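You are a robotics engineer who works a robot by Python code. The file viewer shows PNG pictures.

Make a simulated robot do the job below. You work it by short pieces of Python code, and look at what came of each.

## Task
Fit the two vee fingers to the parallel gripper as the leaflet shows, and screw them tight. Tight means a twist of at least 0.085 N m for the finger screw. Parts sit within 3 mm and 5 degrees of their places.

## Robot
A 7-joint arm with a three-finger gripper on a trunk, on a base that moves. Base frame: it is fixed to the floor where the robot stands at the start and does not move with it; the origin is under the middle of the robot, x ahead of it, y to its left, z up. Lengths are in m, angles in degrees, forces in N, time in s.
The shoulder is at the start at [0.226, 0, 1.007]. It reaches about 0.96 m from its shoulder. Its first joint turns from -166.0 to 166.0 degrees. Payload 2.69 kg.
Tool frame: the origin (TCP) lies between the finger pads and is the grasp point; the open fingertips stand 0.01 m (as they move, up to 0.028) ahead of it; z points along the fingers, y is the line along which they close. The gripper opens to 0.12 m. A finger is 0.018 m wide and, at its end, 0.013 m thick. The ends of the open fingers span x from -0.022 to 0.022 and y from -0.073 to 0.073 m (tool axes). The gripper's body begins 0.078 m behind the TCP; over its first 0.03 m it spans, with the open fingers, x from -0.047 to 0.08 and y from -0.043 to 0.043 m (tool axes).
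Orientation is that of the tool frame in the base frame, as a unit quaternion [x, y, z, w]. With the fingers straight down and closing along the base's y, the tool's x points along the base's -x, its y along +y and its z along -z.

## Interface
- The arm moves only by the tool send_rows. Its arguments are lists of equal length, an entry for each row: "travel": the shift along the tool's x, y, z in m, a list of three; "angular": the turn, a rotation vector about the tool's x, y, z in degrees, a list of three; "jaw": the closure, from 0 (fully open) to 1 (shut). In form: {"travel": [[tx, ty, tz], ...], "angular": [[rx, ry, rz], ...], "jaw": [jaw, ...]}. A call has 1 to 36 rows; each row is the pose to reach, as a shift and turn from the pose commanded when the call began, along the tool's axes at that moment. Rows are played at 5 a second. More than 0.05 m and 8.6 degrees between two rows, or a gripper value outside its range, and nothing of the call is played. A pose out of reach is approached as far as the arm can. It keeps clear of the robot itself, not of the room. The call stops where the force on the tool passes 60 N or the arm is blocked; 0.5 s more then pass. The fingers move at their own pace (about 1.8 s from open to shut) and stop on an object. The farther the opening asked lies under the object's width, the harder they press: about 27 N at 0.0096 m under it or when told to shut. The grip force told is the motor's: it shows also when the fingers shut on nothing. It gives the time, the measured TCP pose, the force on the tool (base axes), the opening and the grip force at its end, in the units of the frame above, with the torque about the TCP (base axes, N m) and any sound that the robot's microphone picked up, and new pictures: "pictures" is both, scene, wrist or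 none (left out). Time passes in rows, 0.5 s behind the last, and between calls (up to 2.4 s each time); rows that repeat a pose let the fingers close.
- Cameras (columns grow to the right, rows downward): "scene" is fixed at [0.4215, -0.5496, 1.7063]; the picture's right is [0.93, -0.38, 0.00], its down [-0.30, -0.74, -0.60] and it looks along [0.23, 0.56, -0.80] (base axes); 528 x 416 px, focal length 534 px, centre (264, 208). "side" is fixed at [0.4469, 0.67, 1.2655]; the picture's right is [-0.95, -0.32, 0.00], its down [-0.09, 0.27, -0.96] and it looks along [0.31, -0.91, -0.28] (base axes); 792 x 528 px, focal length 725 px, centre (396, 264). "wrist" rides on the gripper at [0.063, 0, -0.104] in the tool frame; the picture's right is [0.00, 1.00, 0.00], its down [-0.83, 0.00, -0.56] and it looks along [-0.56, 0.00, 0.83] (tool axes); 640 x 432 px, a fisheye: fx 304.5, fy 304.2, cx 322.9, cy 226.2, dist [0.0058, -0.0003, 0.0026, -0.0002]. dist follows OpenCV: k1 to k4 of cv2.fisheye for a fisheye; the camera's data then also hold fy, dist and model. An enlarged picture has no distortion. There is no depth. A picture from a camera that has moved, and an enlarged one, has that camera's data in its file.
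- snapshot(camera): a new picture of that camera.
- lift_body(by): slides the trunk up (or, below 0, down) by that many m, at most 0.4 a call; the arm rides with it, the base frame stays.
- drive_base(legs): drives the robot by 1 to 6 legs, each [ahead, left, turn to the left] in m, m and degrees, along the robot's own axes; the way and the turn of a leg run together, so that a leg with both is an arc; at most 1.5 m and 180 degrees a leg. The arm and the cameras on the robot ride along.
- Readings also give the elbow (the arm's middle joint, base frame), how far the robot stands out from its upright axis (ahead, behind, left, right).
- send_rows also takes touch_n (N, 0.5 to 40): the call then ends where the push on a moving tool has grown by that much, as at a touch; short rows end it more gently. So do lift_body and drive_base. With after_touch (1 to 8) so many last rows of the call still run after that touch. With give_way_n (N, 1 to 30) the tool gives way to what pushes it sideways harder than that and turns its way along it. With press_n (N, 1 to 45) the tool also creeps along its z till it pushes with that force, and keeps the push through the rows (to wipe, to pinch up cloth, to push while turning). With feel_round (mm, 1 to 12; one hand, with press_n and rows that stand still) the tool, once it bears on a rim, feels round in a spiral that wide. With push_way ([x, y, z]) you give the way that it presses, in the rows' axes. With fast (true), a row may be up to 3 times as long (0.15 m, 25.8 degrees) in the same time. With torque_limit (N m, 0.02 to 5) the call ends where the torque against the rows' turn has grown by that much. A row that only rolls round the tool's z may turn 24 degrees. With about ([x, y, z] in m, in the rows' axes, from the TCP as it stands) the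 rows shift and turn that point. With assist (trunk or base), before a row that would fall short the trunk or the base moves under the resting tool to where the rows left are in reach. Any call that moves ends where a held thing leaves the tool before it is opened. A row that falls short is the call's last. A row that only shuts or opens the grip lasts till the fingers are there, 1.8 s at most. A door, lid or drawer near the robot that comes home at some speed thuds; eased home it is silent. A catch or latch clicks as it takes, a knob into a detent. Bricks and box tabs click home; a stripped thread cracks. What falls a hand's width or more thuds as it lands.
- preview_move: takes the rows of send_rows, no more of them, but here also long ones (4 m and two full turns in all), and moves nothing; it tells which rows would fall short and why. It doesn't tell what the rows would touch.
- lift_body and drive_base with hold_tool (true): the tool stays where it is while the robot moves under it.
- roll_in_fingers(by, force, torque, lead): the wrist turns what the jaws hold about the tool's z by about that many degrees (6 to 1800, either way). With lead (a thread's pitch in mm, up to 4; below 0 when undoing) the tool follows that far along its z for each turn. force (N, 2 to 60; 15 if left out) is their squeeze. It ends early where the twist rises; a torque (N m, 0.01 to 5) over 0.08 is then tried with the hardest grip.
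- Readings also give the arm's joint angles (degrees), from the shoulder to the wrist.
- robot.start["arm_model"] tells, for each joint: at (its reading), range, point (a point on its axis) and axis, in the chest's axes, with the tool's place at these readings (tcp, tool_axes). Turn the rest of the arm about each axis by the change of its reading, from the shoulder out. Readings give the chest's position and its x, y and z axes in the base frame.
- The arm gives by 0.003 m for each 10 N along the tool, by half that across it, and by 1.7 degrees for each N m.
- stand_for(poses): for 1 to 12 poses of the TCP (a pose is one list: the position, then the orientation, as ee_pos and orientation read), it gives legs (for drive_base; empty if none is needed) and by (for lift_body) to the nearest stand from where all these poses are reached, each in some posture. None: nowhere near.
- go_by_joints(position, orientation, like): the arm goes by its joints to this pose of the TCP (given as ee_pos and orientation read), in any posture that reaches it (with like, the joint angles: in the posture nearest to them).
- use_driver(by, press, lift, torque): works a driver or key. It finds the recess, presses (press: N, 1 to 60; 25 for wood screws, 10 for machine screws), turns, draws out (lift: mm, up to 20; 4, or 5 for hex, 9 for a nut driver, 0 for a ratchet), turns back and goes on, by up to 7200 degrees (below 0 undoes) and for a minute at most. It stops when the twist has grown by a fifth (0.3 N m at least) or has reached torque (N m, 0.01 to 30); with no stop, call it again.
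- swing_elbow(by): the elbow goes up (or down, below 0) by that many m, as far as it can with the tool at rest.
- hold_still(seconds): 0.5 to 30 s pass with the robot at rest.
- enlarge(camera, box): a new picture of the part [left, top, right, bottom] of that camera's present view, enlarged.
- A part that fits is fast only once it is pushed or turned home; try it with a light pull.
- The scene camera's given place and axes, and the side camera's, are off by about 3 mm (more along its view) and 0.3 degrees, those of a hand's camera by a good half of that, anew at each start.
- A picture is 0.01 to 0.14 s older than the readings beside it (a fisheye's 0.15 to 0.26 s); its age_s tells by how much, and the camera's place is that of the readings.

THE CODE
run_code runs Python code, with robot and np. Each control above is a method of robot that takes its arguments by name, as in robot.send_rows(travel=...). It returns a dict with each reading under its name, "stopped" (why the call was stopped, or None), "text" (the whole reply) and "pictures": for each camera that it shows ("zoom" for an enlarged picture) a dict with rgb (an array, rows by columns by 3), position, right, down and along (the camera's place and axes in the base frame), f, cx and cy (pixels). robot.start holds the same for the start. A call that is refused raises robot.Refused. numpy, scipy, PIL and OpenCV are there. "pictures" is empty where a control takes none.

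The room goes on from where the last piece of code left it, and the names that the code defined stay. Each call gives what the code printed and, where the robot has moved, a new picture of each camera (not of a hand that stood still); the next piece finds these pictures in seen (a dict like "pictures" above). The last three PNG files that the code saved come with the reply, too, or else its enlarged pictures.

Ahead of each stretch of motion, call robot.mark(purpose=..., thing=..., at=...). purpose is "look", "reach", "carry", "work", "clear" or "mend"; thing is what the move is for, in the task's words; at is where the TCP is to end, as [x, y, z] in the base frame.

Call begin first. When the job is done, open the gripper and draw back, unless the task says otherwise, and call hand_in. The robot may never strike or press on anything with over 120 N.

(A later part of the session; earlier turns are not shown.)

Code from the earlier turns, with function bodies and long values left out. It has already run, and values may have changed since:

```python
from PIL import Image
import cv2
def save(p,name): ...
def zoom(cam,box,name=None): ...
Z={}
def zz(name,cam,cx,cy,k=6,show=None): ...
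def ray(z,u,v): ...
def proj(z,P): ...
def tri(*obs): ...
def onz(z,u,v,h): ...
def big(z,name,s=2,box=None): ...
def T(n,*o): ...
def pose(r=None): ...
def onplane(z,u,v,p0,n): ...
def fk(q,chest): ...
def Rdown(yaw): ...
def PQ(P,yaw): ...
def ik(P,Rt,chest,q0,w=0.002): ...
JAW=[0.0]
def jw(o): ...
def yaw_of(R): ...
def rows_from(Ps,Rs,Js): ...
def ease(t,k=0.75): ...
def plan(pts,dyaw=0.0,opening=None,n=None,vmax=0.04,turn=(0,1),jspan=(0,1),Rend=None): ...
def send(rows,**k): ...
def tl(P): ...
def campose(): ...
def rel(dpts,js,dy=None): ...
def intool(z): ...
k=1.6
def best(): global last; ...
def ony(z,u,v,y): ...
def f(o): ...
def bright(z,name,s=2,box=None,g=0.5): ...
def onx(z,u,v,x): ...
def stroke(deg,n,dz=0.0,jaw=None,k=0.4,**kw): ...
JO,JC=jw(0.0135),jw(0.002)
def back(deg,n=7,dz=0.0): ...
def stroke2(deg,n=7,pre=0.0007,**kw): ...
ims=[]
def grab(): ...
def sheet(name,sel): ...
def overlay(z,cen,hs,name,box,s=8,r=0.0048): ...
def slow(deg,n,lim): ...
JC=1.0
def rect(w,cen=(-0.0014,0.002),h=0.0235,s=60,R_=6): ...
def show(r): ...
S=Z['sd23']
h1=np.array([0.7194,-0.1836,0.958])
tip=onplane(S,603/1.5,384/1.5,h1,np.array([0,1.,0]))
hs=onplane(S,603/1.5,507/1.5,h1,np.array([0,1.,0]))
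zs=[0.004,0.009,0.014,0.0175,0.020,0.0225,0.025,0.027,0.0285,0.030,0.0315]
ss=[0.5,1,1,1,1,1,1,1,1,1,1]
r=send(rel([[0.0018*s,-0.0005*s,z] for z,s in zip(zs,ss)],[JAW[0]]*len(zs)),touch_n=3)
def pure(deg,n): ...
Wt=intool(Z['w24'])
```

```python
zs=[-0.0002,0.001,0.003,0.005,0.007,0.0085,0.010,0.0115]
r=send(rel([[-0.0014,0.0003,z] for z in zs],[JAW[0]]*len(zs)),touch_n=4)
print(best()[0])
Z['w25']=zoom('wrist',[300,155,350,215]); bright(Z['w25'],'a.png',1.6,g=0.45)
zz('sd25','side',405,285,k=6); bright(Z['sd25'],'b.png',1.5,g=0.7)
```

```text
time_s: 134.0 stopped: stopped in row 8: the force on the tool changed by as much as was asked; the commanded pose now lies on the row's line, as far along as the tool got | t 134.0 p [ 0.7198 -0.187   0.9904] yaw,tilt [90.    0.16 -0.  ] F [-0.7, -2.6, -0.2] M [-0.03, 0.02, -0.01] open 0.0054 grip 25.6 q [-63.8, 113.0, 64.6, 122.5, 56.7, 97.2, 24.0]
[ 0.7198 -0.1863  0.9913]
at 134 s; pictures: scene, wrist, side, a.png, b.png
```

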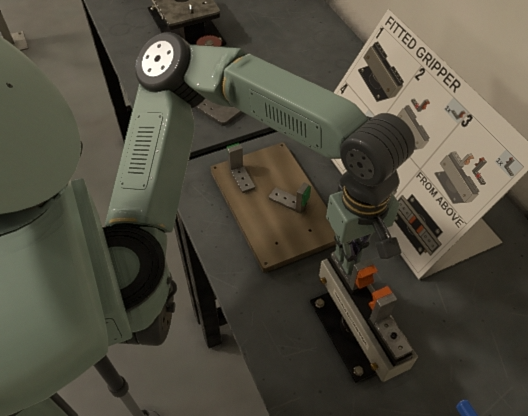

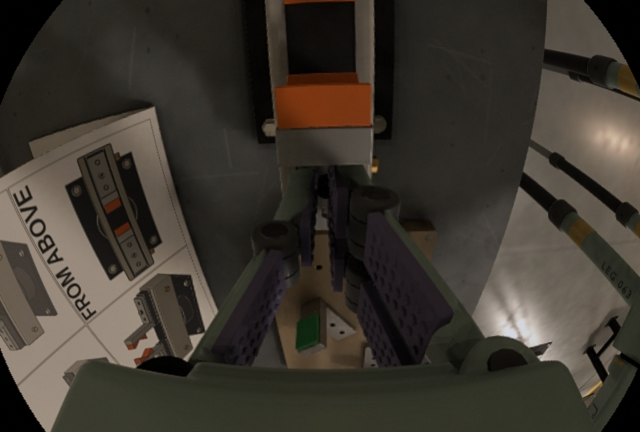

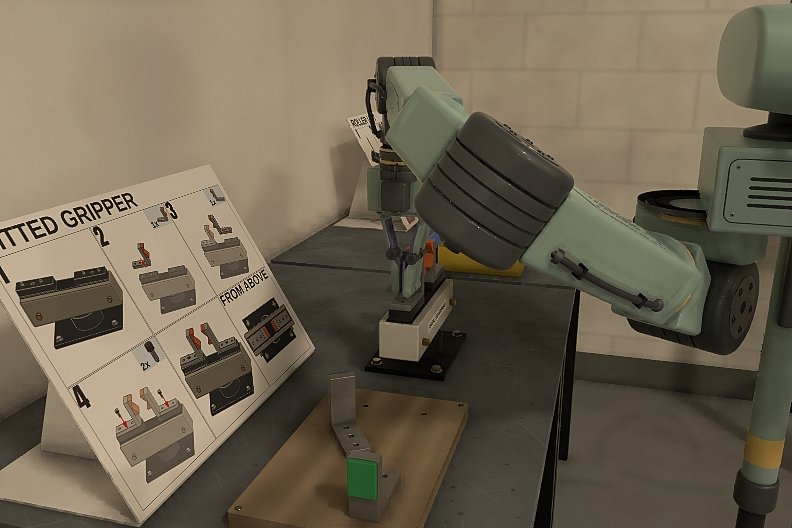

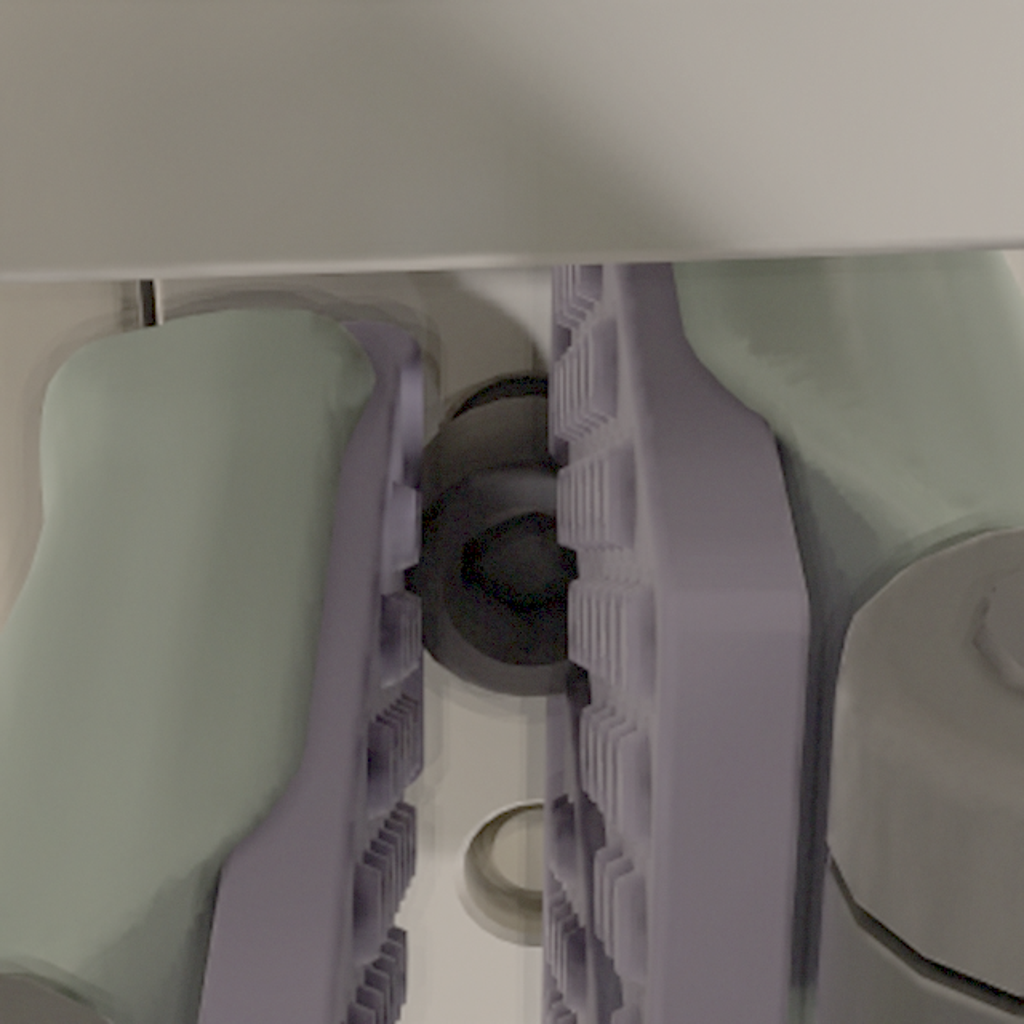

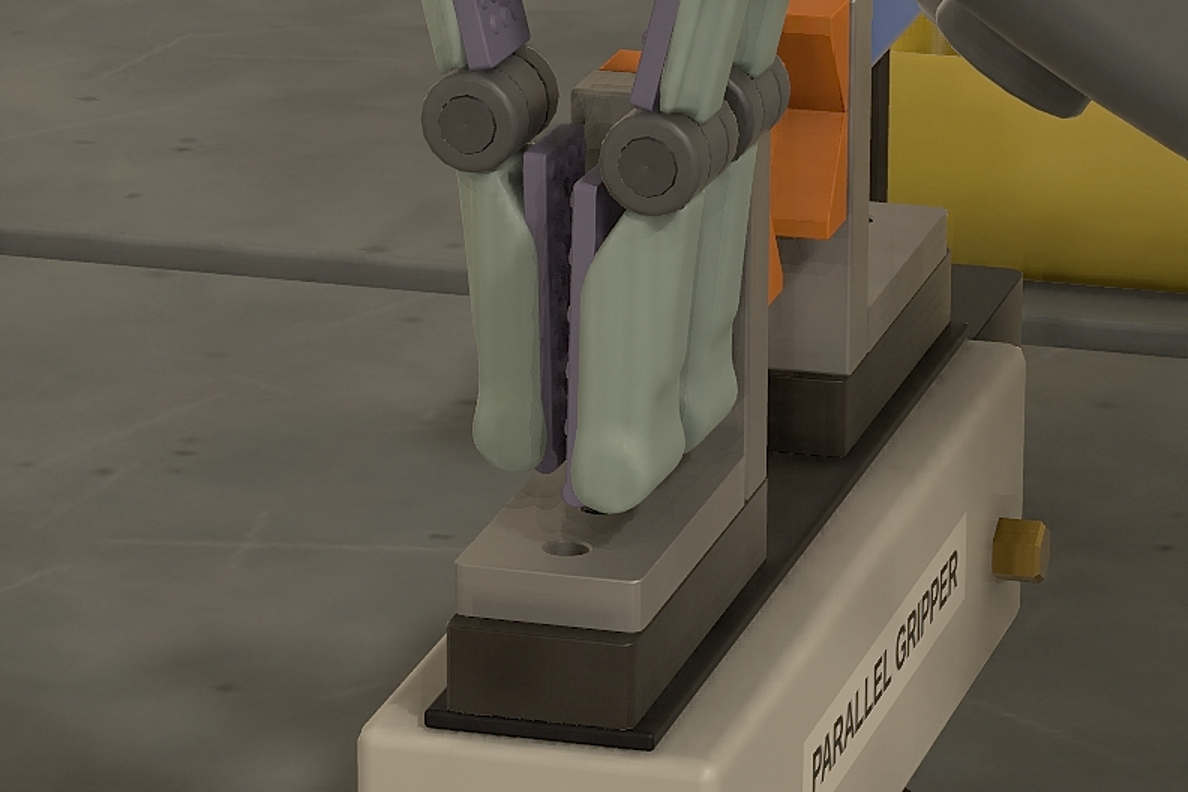

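```python
Wt=intool(Z['w25'])
a=onz(Wt,541/k,873/k,0.0326); mid=a+0.019*np.array([np.cos(np.radians(2.2)),-np.sin(np.radians(2.2)),0]); hd=onz(Wt,530/k,581/k,0.0223)
print(mid,hd,mid-hd)
dx=float(np.clip((mid-hd)[0],0.0003,0.0008)); print(dx)
robot.mark(purpose='work',thing='second finger screw',at=[0.718,-0.187,0.987])
AB=[0,0.0021,0]
def stroke3(deg,n=7,pre=0.0,sh=(0,0),**kw):
    t=ease(np.arange(1,n+1)/n,0.3)
    rows=dict(travel=[[sh[0],sh[1],float(pre+0.001*deg/360*a)] for a in t],angular=[[0,0,float(deg*a)] for a in t],jaw=[JC]*n)
    return send(rows,about=AB,**kw)
def grab2():
    z=zz('tmp','side',405,285,k=6); a=(np.asarray(z['rgb'])/255.)**0.5*255
    w=zoom('wrist',[295,155,355,215]); b=(np.asarray(w['rgb'])/255.)**0.5*255
    A_=Image.fromarray(a.astype(np.uint8)).crop((362,260,442,360)).resize((400,500),Image.BICUBIC)
    B_=Image.fromarray(b.astype(np.uint8)).crop((120,70,520,570))
    ims.append((A_,B_,z,w))
r=stroke3(136,n=9,pre=0.0007,sh=(dx,0),torque_limit=0.1); print(r['elbow']); grab2()
if not r['stopped']:
    r=back(136,dz=-0.0012); grab2()
    r=stroke3(136,pre=0.0007,torque_limit=0.1); grab2()
sheet('a.png',ims[-3:])
```

```text
[-0.0012  0.0021  0.0326] [-0.0013  0.002   0.0223] [0.0001 0.0001 0.0103]
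0.0003
 stopped: None | t 136.2 p [ 0.7162 -0.1878  0.9914] yaw,tilt [-45.9   -0.36  -0.03] F [3.2, -0.8, 4.6] M [-0.03, -0.08, 0.01] open 0.0054 grip 26.0 q [-59.4, 104.1, 60.6, 123.7, 61.4, 104.9, 154.1]
[0.5803, 0.1296, 1.1155]
 stopped: None | t 139.5 p [ 0.7197 -0.1857  0.9921] yaw,tilt [90.   -0.08  0.41] F [-0.7, -1.3, -0.1] M [-0.04, 0.01, -0.01] open 0.0056 grip 26.4 q [-64.2, 113.9, 65.1, 122.8, 56.6, 96.2, 24.2]
 stopped: None | t 141.3 p [ 0.7167 -0.1874  0.9913] yaw,tilt [-45.8   -0.38  -0.28] F [2.2, -1.0, 2.3] M [0.0, 0.0, 0.03] open 0.0053 grip 26.1 q [-58.8, 102.9, 60.0, 123.6, 61.8, 106.1, 153.5]
at 141 s; pictures: scene, wrist, side, a.png
```

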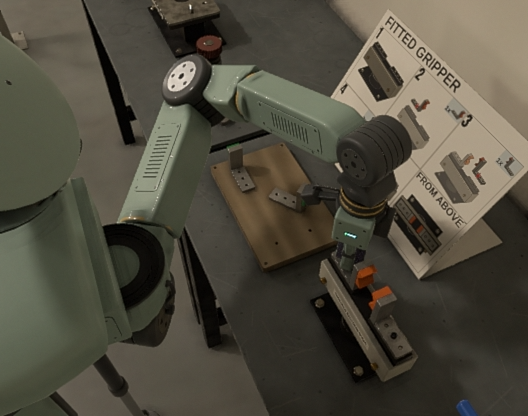

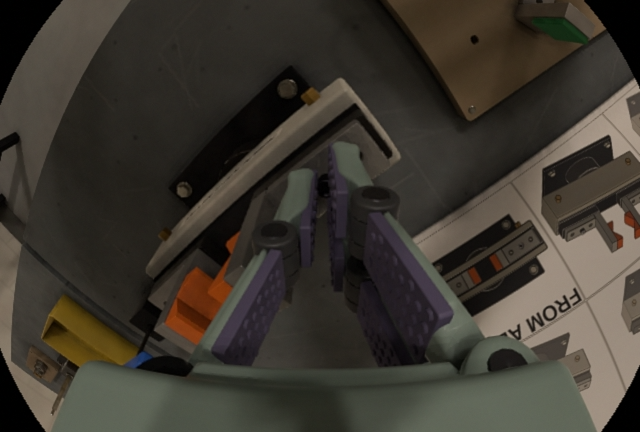

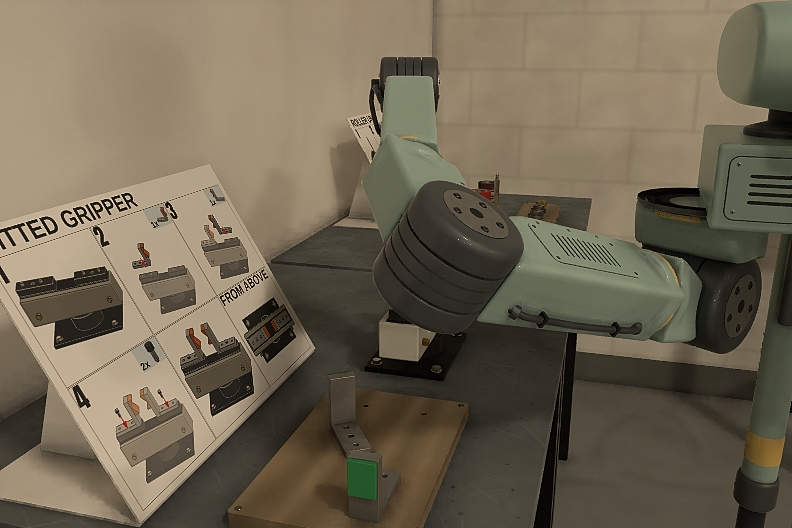

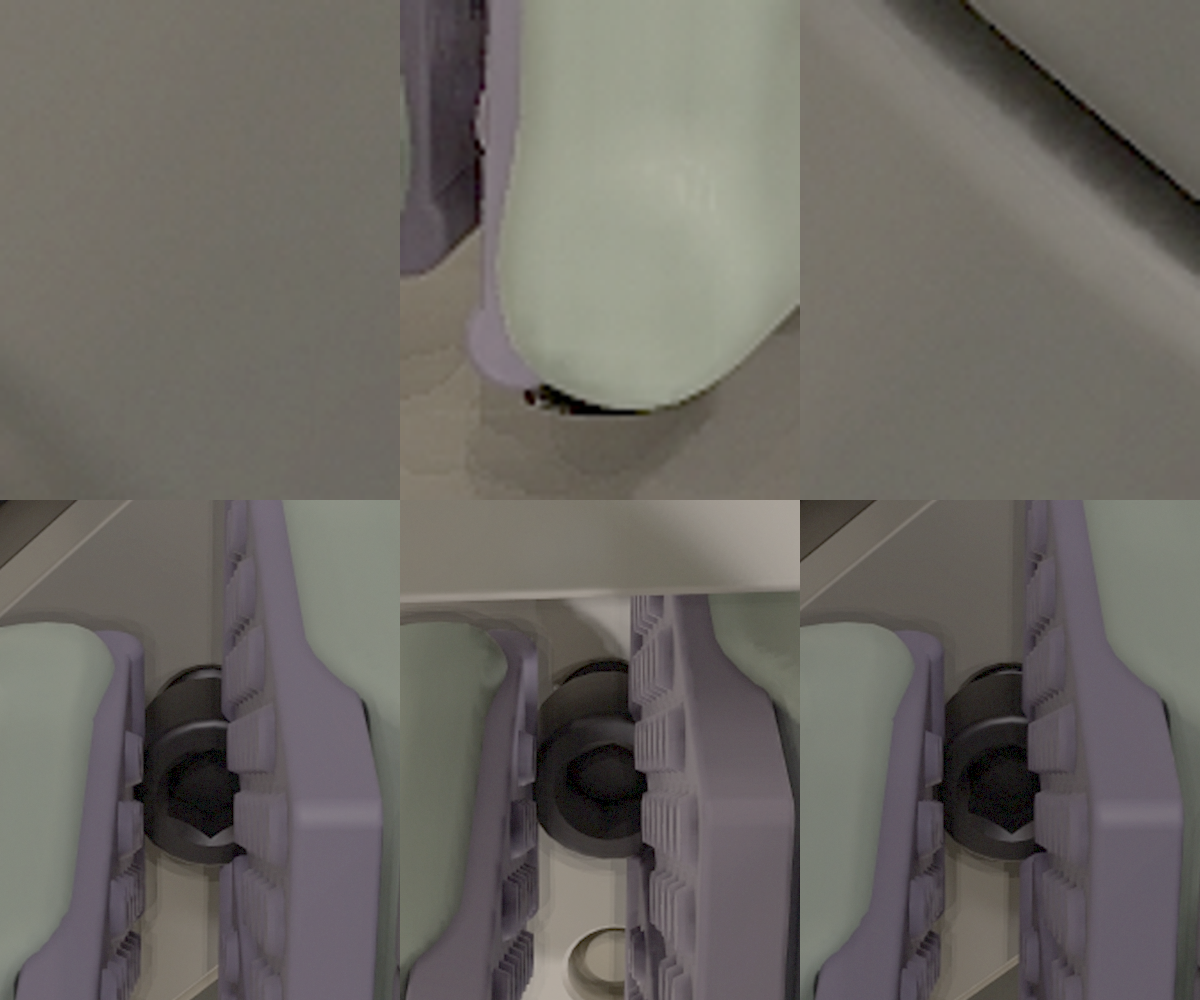

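```python
back(136,dz=-0.0007)
r=stroke3(136,pre=0.0007,torque_limit=0.1)
dzb=-0.0007
for i in range(4):
    if r['stopped']: break
    back(136,dz=dzb); dzb=0
    r=stroke3(136,torque_limit=0.1)
grab2(); sheet('a.png',ims[-2:])
zz('sc26','scene',350,262,k=6); bright(Z['sc26'],'c.png',4,box=(170,130,350,290),g=0.6)
```

```text
stopped: None | t 144.2 p [ 0.721  -0.1859  0.9912] yaw,tilt [90.16  0.16  0.16] F [-0.2, -3.0, 0.0] M [-0.04, 0.06, 0.0] open 0.0055 grip 26.1 q [-64.6, 114.5, 65.6, 122.8, 56.2, 95.4, 24.7]
 stopped: None | t 146.1 p [ 0.7177 -0.1863  0.9913] yaw,tilt [-46.26  -0.21  -0.09] F [3.6, -1.6, -0.9] M [0.01, -0.03, -0.01] open 0.0055 grip 25.8 q [-59.2, 104.0, 60.4, 123.5, 61.3, 105.2, 154.3]
 stopped: None | t 149.0 p [ 0.721  -0.1858  0.9905] yaw,tilt [90.16  0.16  0.16] F [-1.5, -1.1, -0.5] M [-0.02, 0.07, -0.02] open 0.0054 grip 26.3 q [-64.2, 113.6, 65.3, 122.9, 56.7, 96.1, 24.1]
 stopped: None | t 150.8 p [ 0.7157 -0.1866  0.9897] yaw,tilt [-46.16  -0.21  -0.09] F [3.1, -0.6, 0.5] M [0.01, -0.01, -0.01] open 0.0055 grip 25.8 q [-58.6, 102.8, 60.1, 123.7, 62.0, 106.2, 153.6]
 stopped: None | t 153.8 p [ 0.7192 -0.1859  0.9899] yaw,tilt [90.16  0.16 -0.  ] F [-2.1, -1.4, -0.3] M [-0.04, 0.06, 0.02] open 0.0058 grip 25.6 q [-64.5, 114.2, 65.5, 122.9, 56.4, 95.5, 24.4]
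 stopped: None | t 155.7 p [ 0.7182 -0.1871  0.9906] yaw,tilt [-45.9   -0.21  -0.09] F [3.2, -2.0, 0.3] M [0.0, -0.04, -0.03] open 0.0052 grip 26.5 q [-59.3, 104.1, 60.5, 123.5, 61.3, 105.1, 154.0]
 stopped: None | t 158.6 p [ 0.72   -0.185   0.9907] yaw,tilt [90.32  0.24  0.08] F [-1.5, -3.0, 0.3] M [-0.02, 0.07, 0.02] open 0.0052 grip 26.5 q [-64.2, 113.7, 65.2, 122.8, 56.6, 96.1, 24.0]
 stopped: None | t 160.4 p [ 0.7166 -0.1859  0.9891] yaw,tilt [-46.16  -0.47  -0.07] F [1.6, -1.0, 0.9] M [-0.02, -0.05, -0.04] open 0.0052 grip 25.5 q [-58.7, 102.8, 60.2, 123.7, 62.0, 106.1, 153.6]
 stopped: None | t 163.4 p [ 0.7197 -0.1851  0.9893] yaw,tilt [90.08  0.    0.16] F [-0.9, -0.9, 0.5] M [-0.01, -0.03, -0.02] open 0.0056 grip 25.3 q [-64.4, 114.2, 65.5, 123.0, 56.5, 95.6, 24.3]
 stopped: None | t 165.2 p [ 0.7166 -0.1873  0.991 ] yaw,tilt [-46.16  -0.11  -0.04] F [4.1, -1.3, 1.0] M [0.01, -0.05, 0.06] open 0.0051 grip 25.6 q [-59.3, 104.0, 60.8, 123.7, 61.4, 104.9, 154.3]
at 165 s; pictures: scene, wrist, side, a.png, c.png
```

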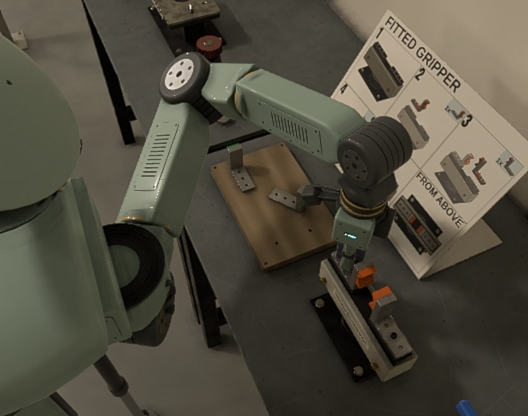

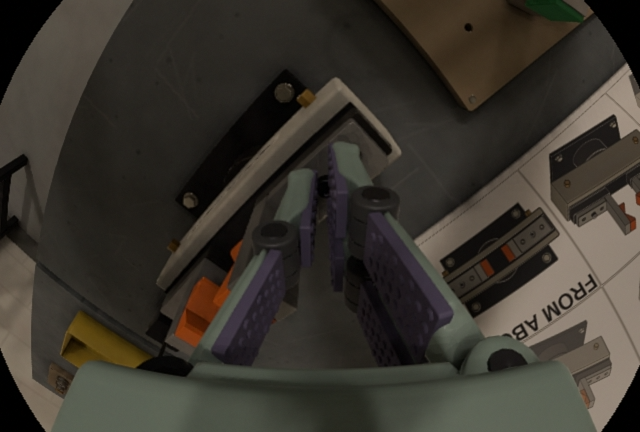

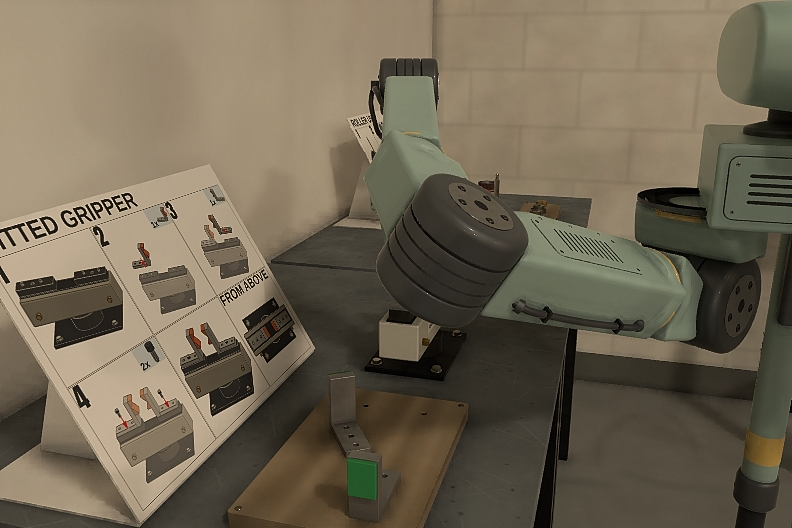

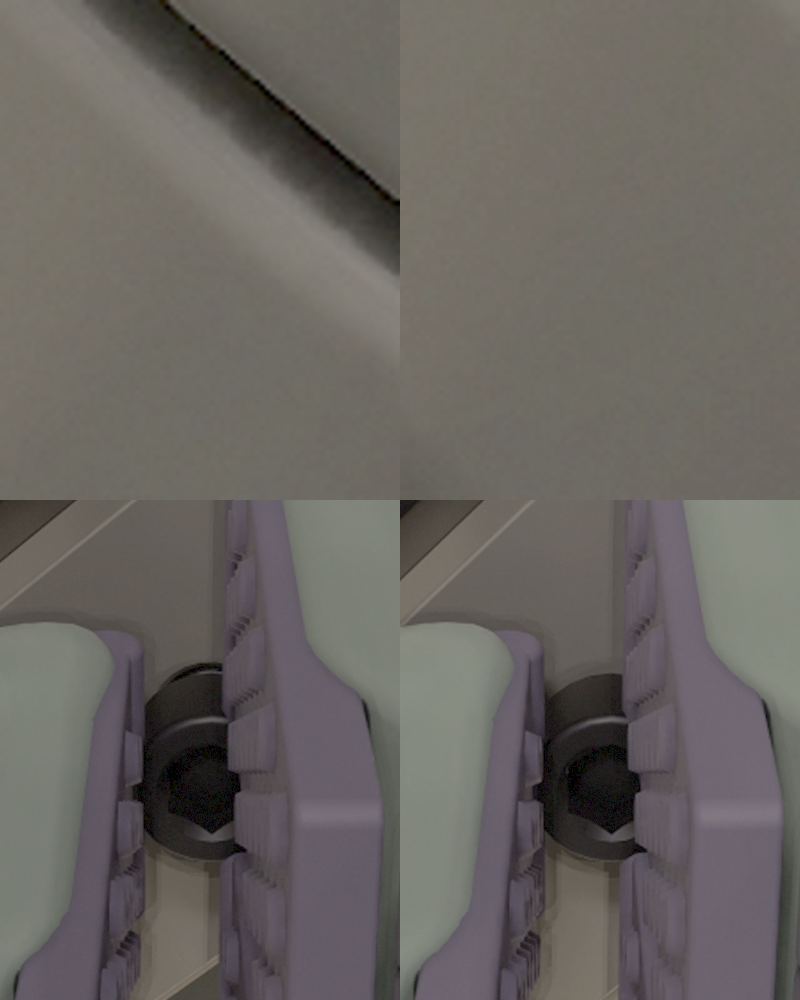

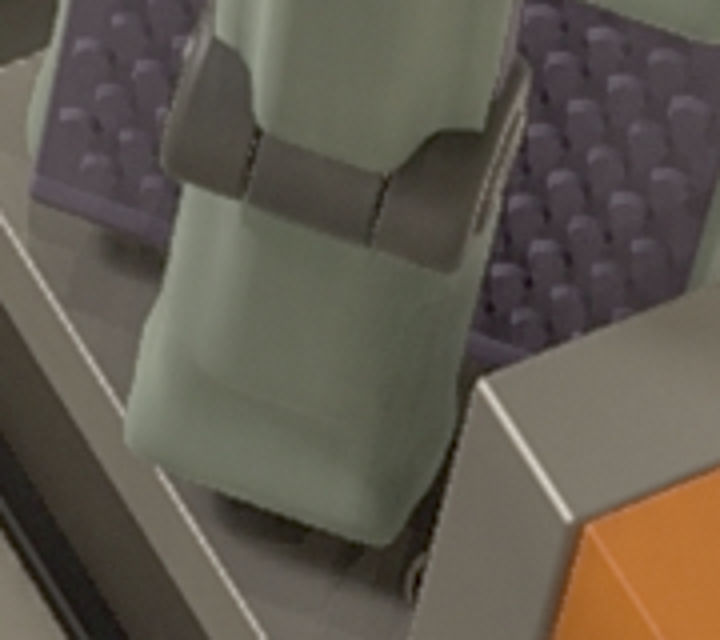

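```python
for i in range(4):
    back(136)
    r=stroke3(136,torque_limit=0.1)
    if r['stopped']: break
if not r['stopped']:
    for i in range(2):
        back(136); grab2()
        r=slow(136,11,0.17); grab2()
        if r['stopped']: break
print(r['text'])
Image.fromarray(np.hstack([cv2.resize(rect(s[3]),(480,480)) for s in ims[-4:]])).save('a.png')
```

```text
stopped: None | t 168.2 p [ 0.7196 -0.1859  0.9889] yaw,tilt [89.92  0.08  0.08] F [-1.1, -2.7, -0.1] M [-0.03, 0.07, 0.0] open 0.0059 grip 26.0 q [-64.0, 112.9, 65.2, 123.1, 57.1, 96.4, 24.0]
 stopped: None | t 170.1 p [ 0.7173 -0.187   0.9898] yaw,tilt [-45.9   -0.21  -0.09] F [1.4, -1.2, 0.8] M [0.01, -0.06, 0.01] open 0.0052 grip 26.1 q [-59.0, 103.1, 60.8, 124.0, 62.2, 105.4, 153.7]
 stopped: None | t 173.0 p [ 0.7204 -0.1864  0.9897] yaw,tilt [90.24  0.16  0.16] F [-1.9, -1.0, -0.3] M [-0.01, 0.02, -0.02] open 0.0058 grip 26.3 q [-64.3, 113.9, 65.5, 123.1, 56.7, 95.7, 24.1]
 stopped: None | t 174.8 p [ 0.7175 -0.1864  0.9883] yaw,tilt [-45.9   -0.17  -0.19] F [2.9, -2.0, 0.9] M [0.03, -0.05, -0.01] open 0.0054 grip 26.0 q [-59.3, 103.8, 60.8, 123.8, 61.6, 104.9, 154.1]
 stopped: None | t 177.8 p [ 0.7201 -0.1854  0.9891] yaw,tilt [89.92  0.08 -0.08] F [0.2, -2.8, -0.1] M [-0.07, 0.05, -0.02] open 0.0056 grip 26.1 q [-64.1, 113.1, 65.1, 123.0, 57.0, 96.4, 24.1]
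 stopped: None | t 179.6 p [ 0.7176 -0.187   0.9882] yaw,tilt [-45.9   -0.21  -0.09] F [1.7, -1.4, -0.1] M [-0.06, -0.1, 0.01] open 0.0052 grip 25.8 q [-59.0, 103.0, 60.7, 124.0, 62.1, 105.4, 153.7]
 stopped: None | t 182.6 p [ 0.7204 -0.1857  0.9887] yaw,tilt [90.16  0.24  0.08] F [-1.5, -0.8, 0.7] M [0.04, 0.05, -0.02] open 0.0056 grip 26.6 q [-64.4, 114.0, 65.8, 123.1, 56.6, 95.5, 24.3]
 stopped: None | t 184.4 p [ 0.7168 -0.1872  0.9878] yaw,tilt [-46.01  -0.11  -0.04] F [1.4, -2.1, -0.8] M [-0.02, -0.02, 0.01] open 0.0054 grip 25.5 q [-59.4, 103.7, 60.9, 124.0, 61.7, 104.8, 154.1]
 stopped: None | t 187.3 p [ 0.7187 -0.1859  0.9881] yaw,tilt [90.    0.    0.16] F [-2.0, -2.5, 0.2] M [-0.09, 0.04, -0.02] open 0.0057 grip 25.8 q [-64.1, 113.3, 65.3, 123.2, 57.1, 96.1, 23.9]
 stopped: None | t 190.0 p [ 0.7165 -0.1865  0.9874] yaw,tilt [-46.26  -0.06  -0.15] F [-0.2, 0.0, 0.3] M [-0.04, -0.05, 0.02] open 0.005 grip 25.8 q [-58.7, 102.6, 60.7, 124.0, 62.4, 105.8, 153.7]
 stopped: None | t 192.9 p [ 0.7206 -0.1855  0.9867] yaw,tilt [90.08  0.08  0.08] F [-1.5, -0.7, -0.1] M [-0.02, 0.04, 0.01] open 0.0058 grip 26.4 q [-64.4, 113.9, 65.7, 123.1, 56.7, 95.5, 24.2]
 stopped: None | t 195.5 p [ 0.7172 -0.1877  0.9877] yaw,tilt [-46.05  -0.26   0.02] F [3.1, -1.7, 0.0] M [0.04, -0.01, -0.02] open 0.0054 grip 25.9 q [-59.3, 103.6, 61.2, 124.1, 61.9, 104.8, 154.1]
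time_s: 195.5
ee_pos: [0.7172, -0.1877, 0.9877]
orientation: [0.391, 0.92, 0.001, 0.002]
ft_force: [3.1, -1.7, 0.0]
moment: [0.04, -0.01, -0.02]
opening: 0.0054
grip_force: 25.9
joint angles: [-59.3, 103.6, 61.2, 124.1, 61.9, 104.8, 154.1]
elbow: [0.5793, 0.1331, 1.1128]
joints allow a turn about the tool's z of: [20.0, -80.0]
trunk travel left (down, up): [-0.588, 0.025]
robot x, y, heading: [0.1518, -0.1513, 0.2]
stands out: [0.613, 0.306, 0.347, 0.306]
chest position: [0.2787, -0.1517, 1.0129]
chest axes: [[1.0, 0.0, -0.0002], [0.0, 1.0, 0.0002], [0.0002, -0.0002, 1.0]]
at 196 s; pictures: scene, wrist, side, a.png
```

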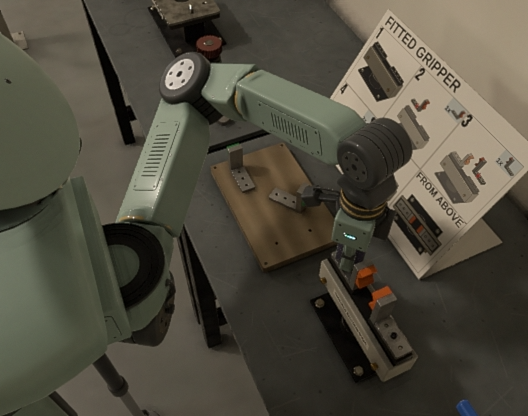

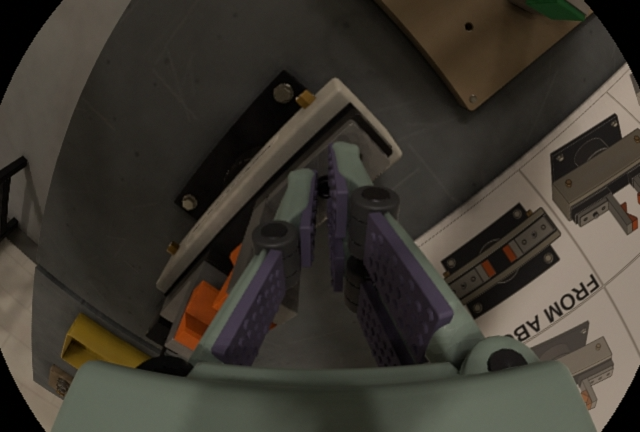

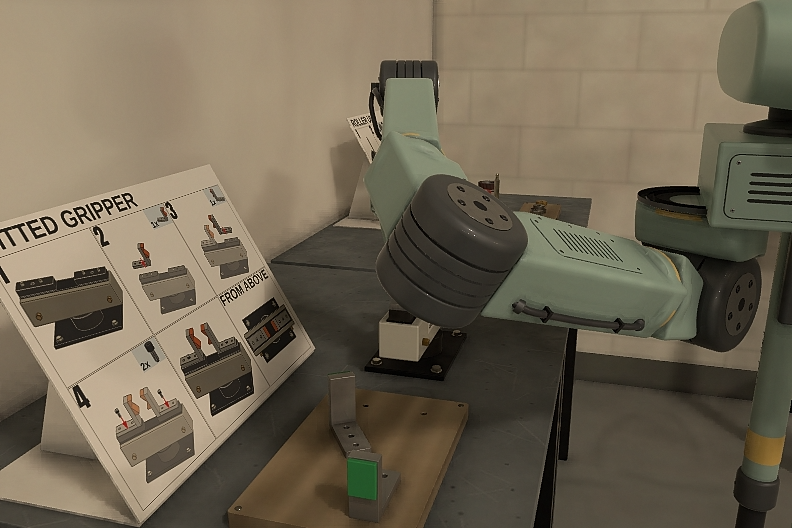

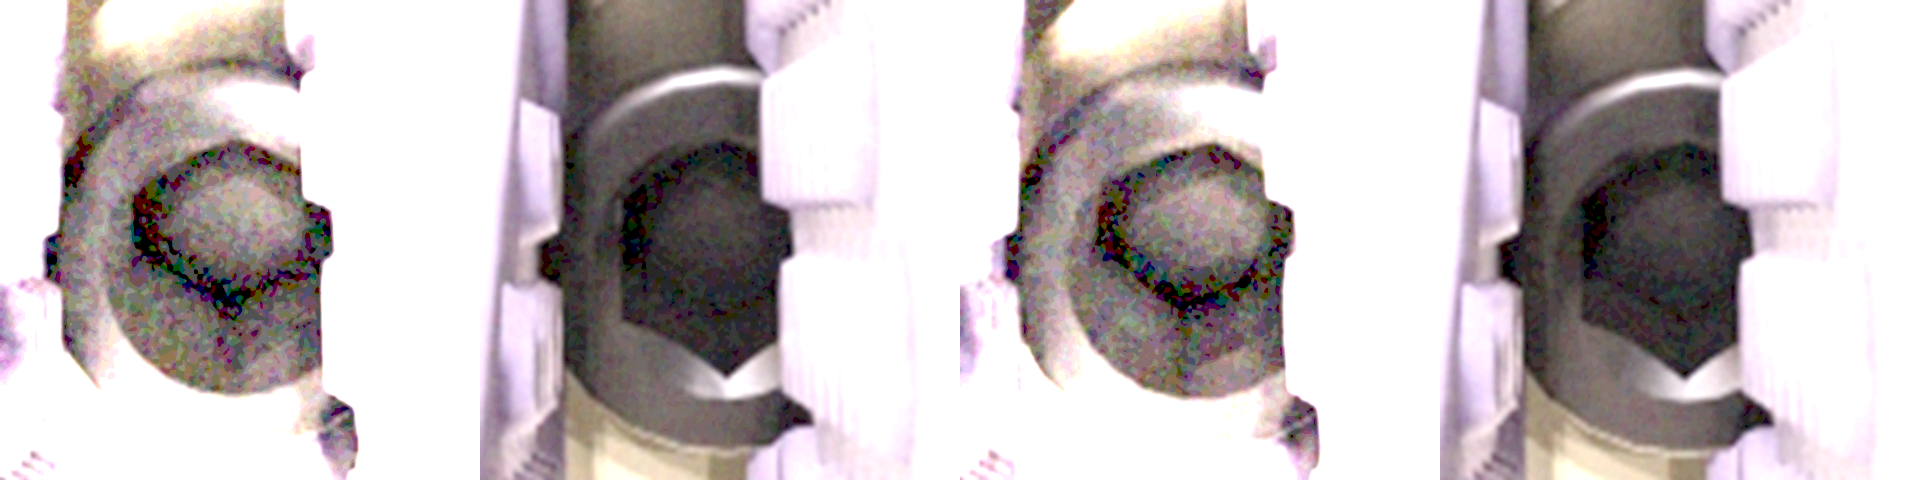

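```python
for i in range(2):
    back(136,dz=-0.0004); grab2()
    r=slow(136,13,0.17); grab2()
    if r['stopped']: break
print(r['text'])
Image.fromarray(np.hstack([cv2.resize(rect(s[3]),(480,480)) for s in ims[-4:]])).save('a.png')
```

```text
stopped: None | t 198.5 p [ 0.7204 -0.1857  0.9865] yaw,tilt [90.16  0.16  0.16] F [-2.0, -1.8, -0.1] M [0.0, 0.11, -0.02] open 0.0056 grip 26.2 q [-64.0, 113.1, 65.4, 123.1, 57.1, 96.2, 23.7]
 stopped: None | t 201.5 p [ 0.7173 -0.187   0.987 ] yaw,tilt [-45.9   -0.41   0.08] F [2.5, -1.7, 0.1] M [0.04, -0.04, 0.0] open 0.0051 grip 25.8 q [-58.9, 103.3, 60.4, 123.9, 62.0, 105.6, 153.5]
 stopped: None | t 204.4 p [ 0.7186 -0.1854  0.9869] yaw,tilt [90.   -0.16  0.16] F [-2.7, -1.0, 0.4] M [0.02, 0.05, -0.03] open 0.0052 grip 26.0 q [-64.6, 114.1, 65.9, 123.5, 56.9, 95.0, 24.4]
 stopped: None | t 207.8 p [ 0.717  -0.1871  0.987 ] yaw,tilt [-45.69  -0.11  -0.04] F [-0.1, -0.5, -0.3] M [0.01, -0.01, 0.11] open 0.0052 grip 25.5 q [-59.6, 104.0, 61.3, 124.1, 61.7, 104.3, 154.0]
time_s: 207.8
ee_pos: [0.717, -0.1871, 0.987]
orientation: [0.388, 0.921, 0.0, 0.001]
ft_force: [-0.1, -0.5, -0.3]
moment: [0.01, -0.01, 0.11]
opening: 0.0052
grip_force: 25.5
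joint angles: [-59.6, 104.0, 61.3, 124.1, 61.7, 104.3, 154.0]
elbow: [0.5761, 0.1321, 1.1182]
joints allow a turn about the tool's z of: [20.0, -80.0]
trunk travel left (down, up): [-0.588, 0.025]
robot x, y, heading: [0.1517, -0.1513, 0.2]
stands out: [0.613, 0.306, 0.347, 0.306]
chest position: [0.2768, -0.151, 1.0122]
chest axes: [[1.0, 0.0, 0.0], [0.0, 1.0, 0.0], [0.0, 0.0, 1.0]]
at 208 s; pictures: scene, wrist, side, a.png
```

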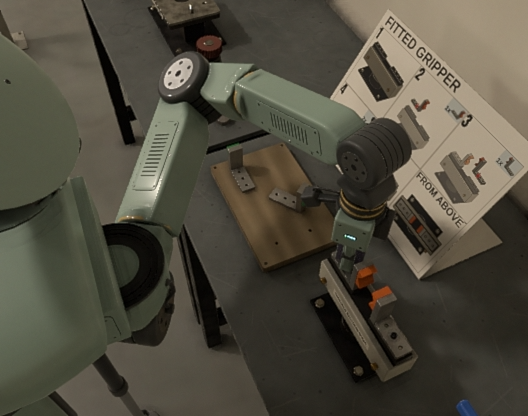

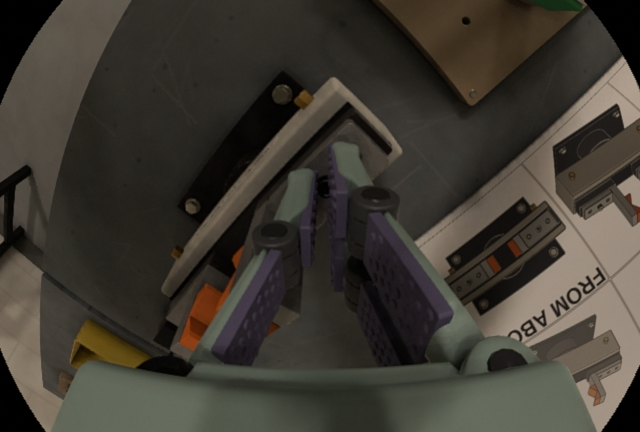

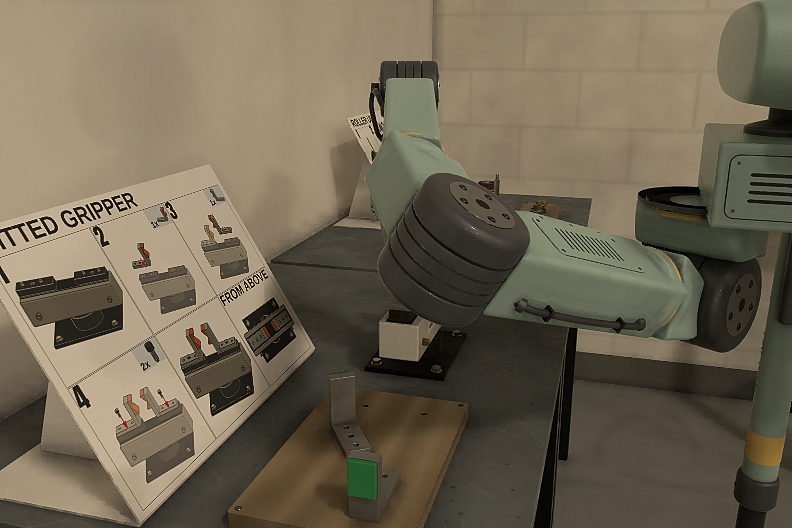

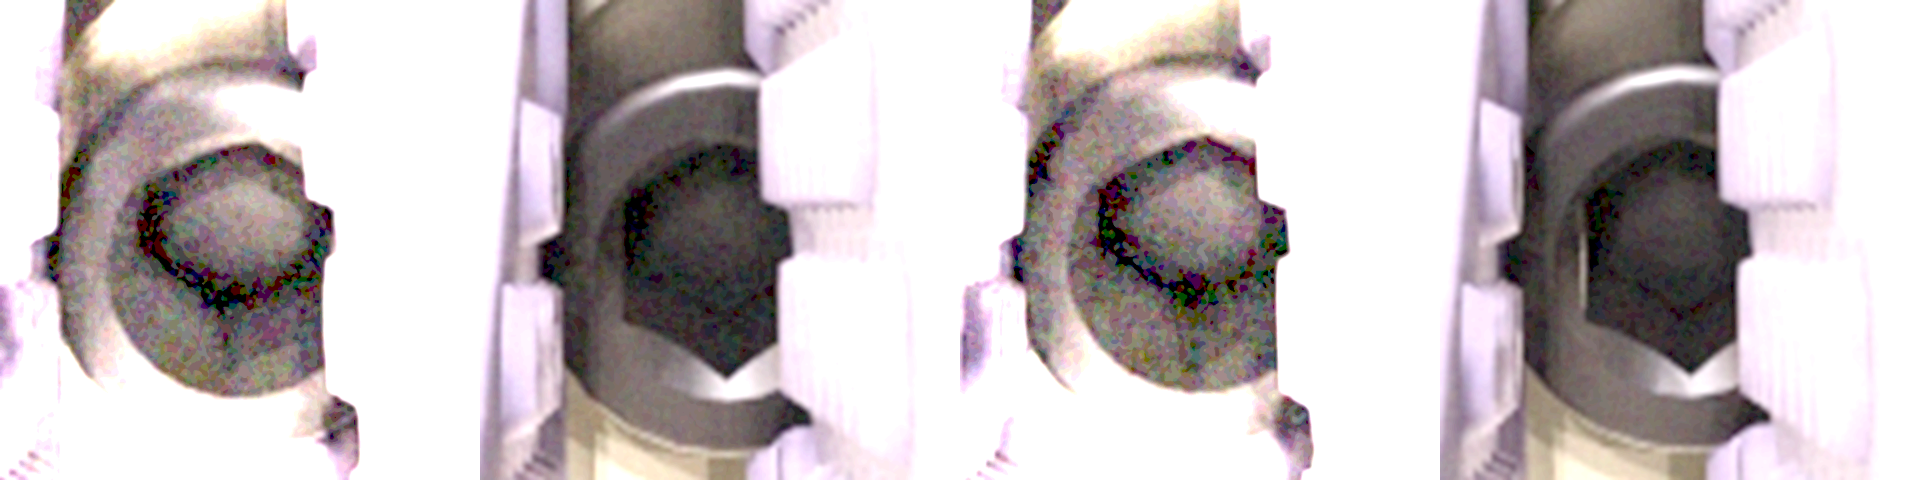

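```python
back(60,n=3); grab2()
t=np.arange(1,13)/12
r=send(dict(travel=[[0,0,0]]*12,angular=[[0,0,float(62*a)] for a in t],jaw=[JC]*12),about=AB,torque_limit=0.17); print(r['text'])
grab2()
Image.fromarray(np.hstack([cv2.resize(rect(s[3]),(480,480)) for s in ims[-3:]])).save('a.png')
```

```text
stopped: None | t 210.0 p [ 0.7185 -0.1873  0.9866] yaw,tilt [14.36  0.14  0.21] F [-0.5, -0.1, 0.3] M [0.02, 0.01, -0.01] open 0.0054 grip 26.2 q [-63.7, 112.9, 65.2, 123.3, 57.2, 96.5, 99.1]
time_s: 214.6 stopped: stopped in row 11: the torque grew by the amount asked; the commanded pose is now the measured one | t 214.6 p [ 0.7175 -0.1873  0.9857] yaw,tilt [-34.8   -0.25   0.04] F [-0.4, 0.0, 0.4] M [0.0, 0.01, 0.05] open 0.0061 grip 26.3 q [-60.5, 106.3, 62.2, 123.8, 60.6, 102.5, 144.2]
time_s: 214.6
ee_pos: [0.7175, -0.1873, 0.9857]
orientation: [0.299, 0.954, 0.001, 0.002]
ft_force: [-0.4, 0.0, 0.4]
moment: [0.0, 0.01, 0.05]
opening: 0.0061
grip_force: 26.3
joint angles: [-60.5, 106.3, 62.2, 123.8, 60.6, 102.5, 144.2]
elbow: [0.5685, 0.1309, 1.1275]
joints allow a turn about the tool's z of: [30.0, -70.0]
trunk travel left (down, up): [-0.587, 0.026]
robot x, y, heading: [0.1517, -0.1513, 0.2]
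stands out: [0.613, 0.306, 0.344, 0.306]
chest position: [0.2783, -0.15, 1.0106]
chest axes: [[1.0, 0.0, -0.0001], [0.0, 1.0, 0.0], [0.0001, 0.0, 1.0]]
stopped in row 11: the torque grew by the amount asked; the commanded pose is now the measured one
at 215 s; pictures: scene, wrist, side, a.png
```

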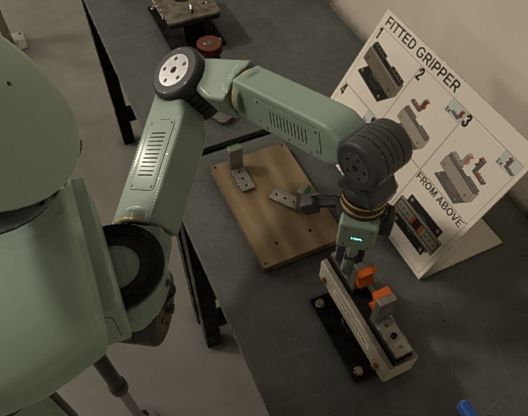

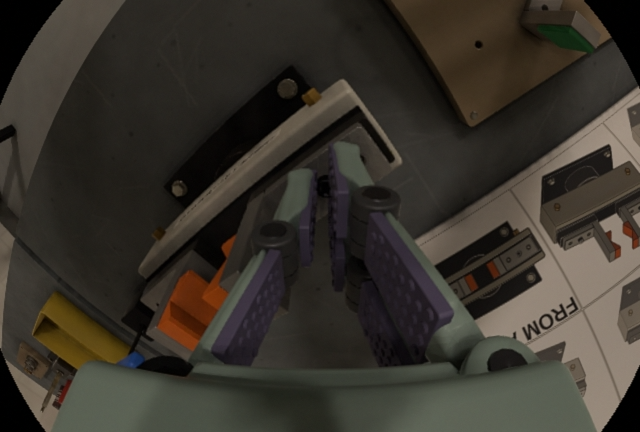

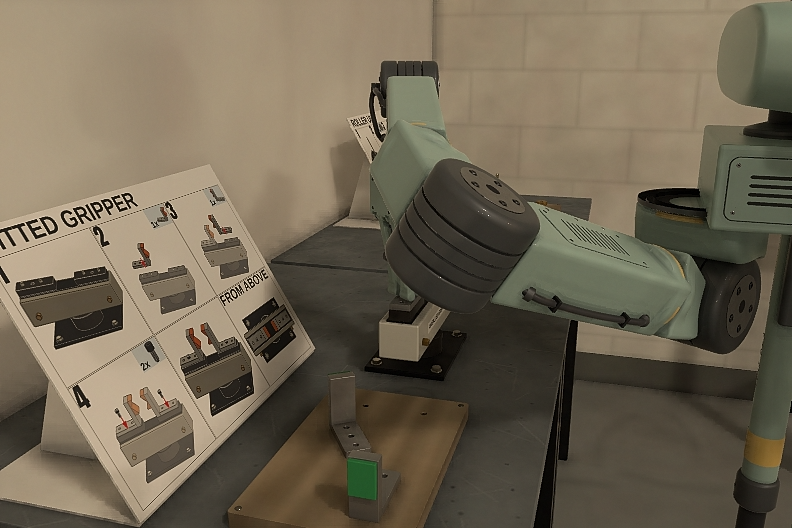

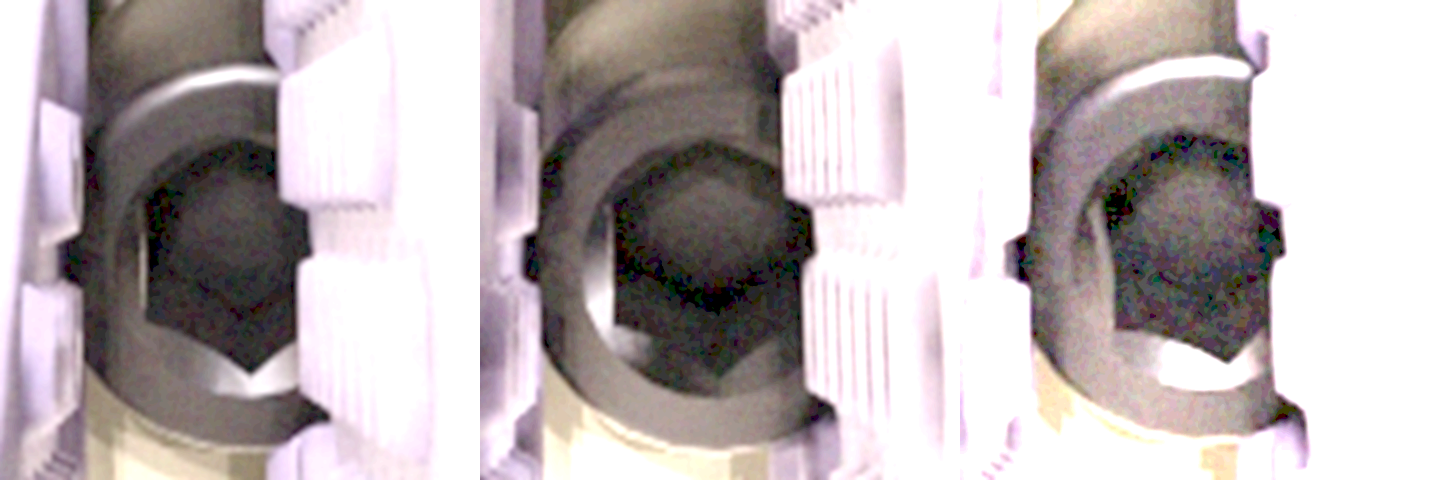

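```python
p,R=best()
end=np.array([0.60,-0.14,1.085])
robot.mark(purpose='clear',thing='fitted gripper',at=end.tolist())
send(rel([[0,0,0]],[JO]))
p,R=best()
rows=plan([p+[0,0,0.03],p+[-0.002,0.002,0.068],(0.67,-0.168,1.083),end],dyaw=0,opening=0.12,n=11,jspan=(0.42,1.0))
pv=robot.preview_move(**rows)['text']; print(pv); print(np.c_[np.array([p+R.apply(x) for x in rows['travel']]),rows['jaw']])
if 'every row' in pv:
    send(rows)
    zz('f1','scene',368,305,k=3.2); bright(Z['f1'],'a.png',2,g=0.7)
    zz('f2','side',418,285,k=6); bright(Z['f2'],'b.png',1.5,g=0.7)
    Z['f3']=zoom('wrist',[130,190,400,400]); bright(Z['f3'],'c.png',1.6,g=0.7)
```

```text
stopped: None | t 215.2 p [ 0.7175 -0.1873  0.9857] yaw,tilt [-34.8   -0.25   0.04] F [0.4, -0.5, 0.8] M [-0.02, 0.0, 0.0] open 0.0141 grip 0.0 q [-60.5, 106.3, 62.2, 123.8, 60.6, 102.5, 144.2]
every row is in reach
[[ 0.7174 -0.1874  0.9947  0.8875]
 [ 0.7174 -0.1874  1.009   0.8875]
 [ 0.7172 -0.1872  1.0281  0.8875]
 [ 0.7159 -0.1859  1.0505  0.8875]
 [ 0.7034 -0.1805  1.0697  0.8346]
 [ 0.6821 -0.1726  1.0805  0.6955]
 [ 0.6594 -0.1638  1.0836  0.5564]
 [ 0.6385 -0.1555  1.0844  0.4173]
 [ 0.6208 -0.1484  1.0848  0.2782]
 [ 0.6075 -0.1431  1.085   0.1391]
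 [ 0.6    -0.14    1.085   0.    ]]
 stopped: None | t 217.9 p [ 0.6005 -0.14    1.0837] yaw,tilt [-34.69   0.18  -0.18] F [0.4, -0.1, 0.1] M [-0.03, -0.01, -0.03] open 0.1197 grip 0.0 q [-73.5, 108.6, 37.9, 127.3, 39.3, 113.6, 140.4]
at 218 s; pictures: scene, wrist, side, a.png, b.png, c.png
```

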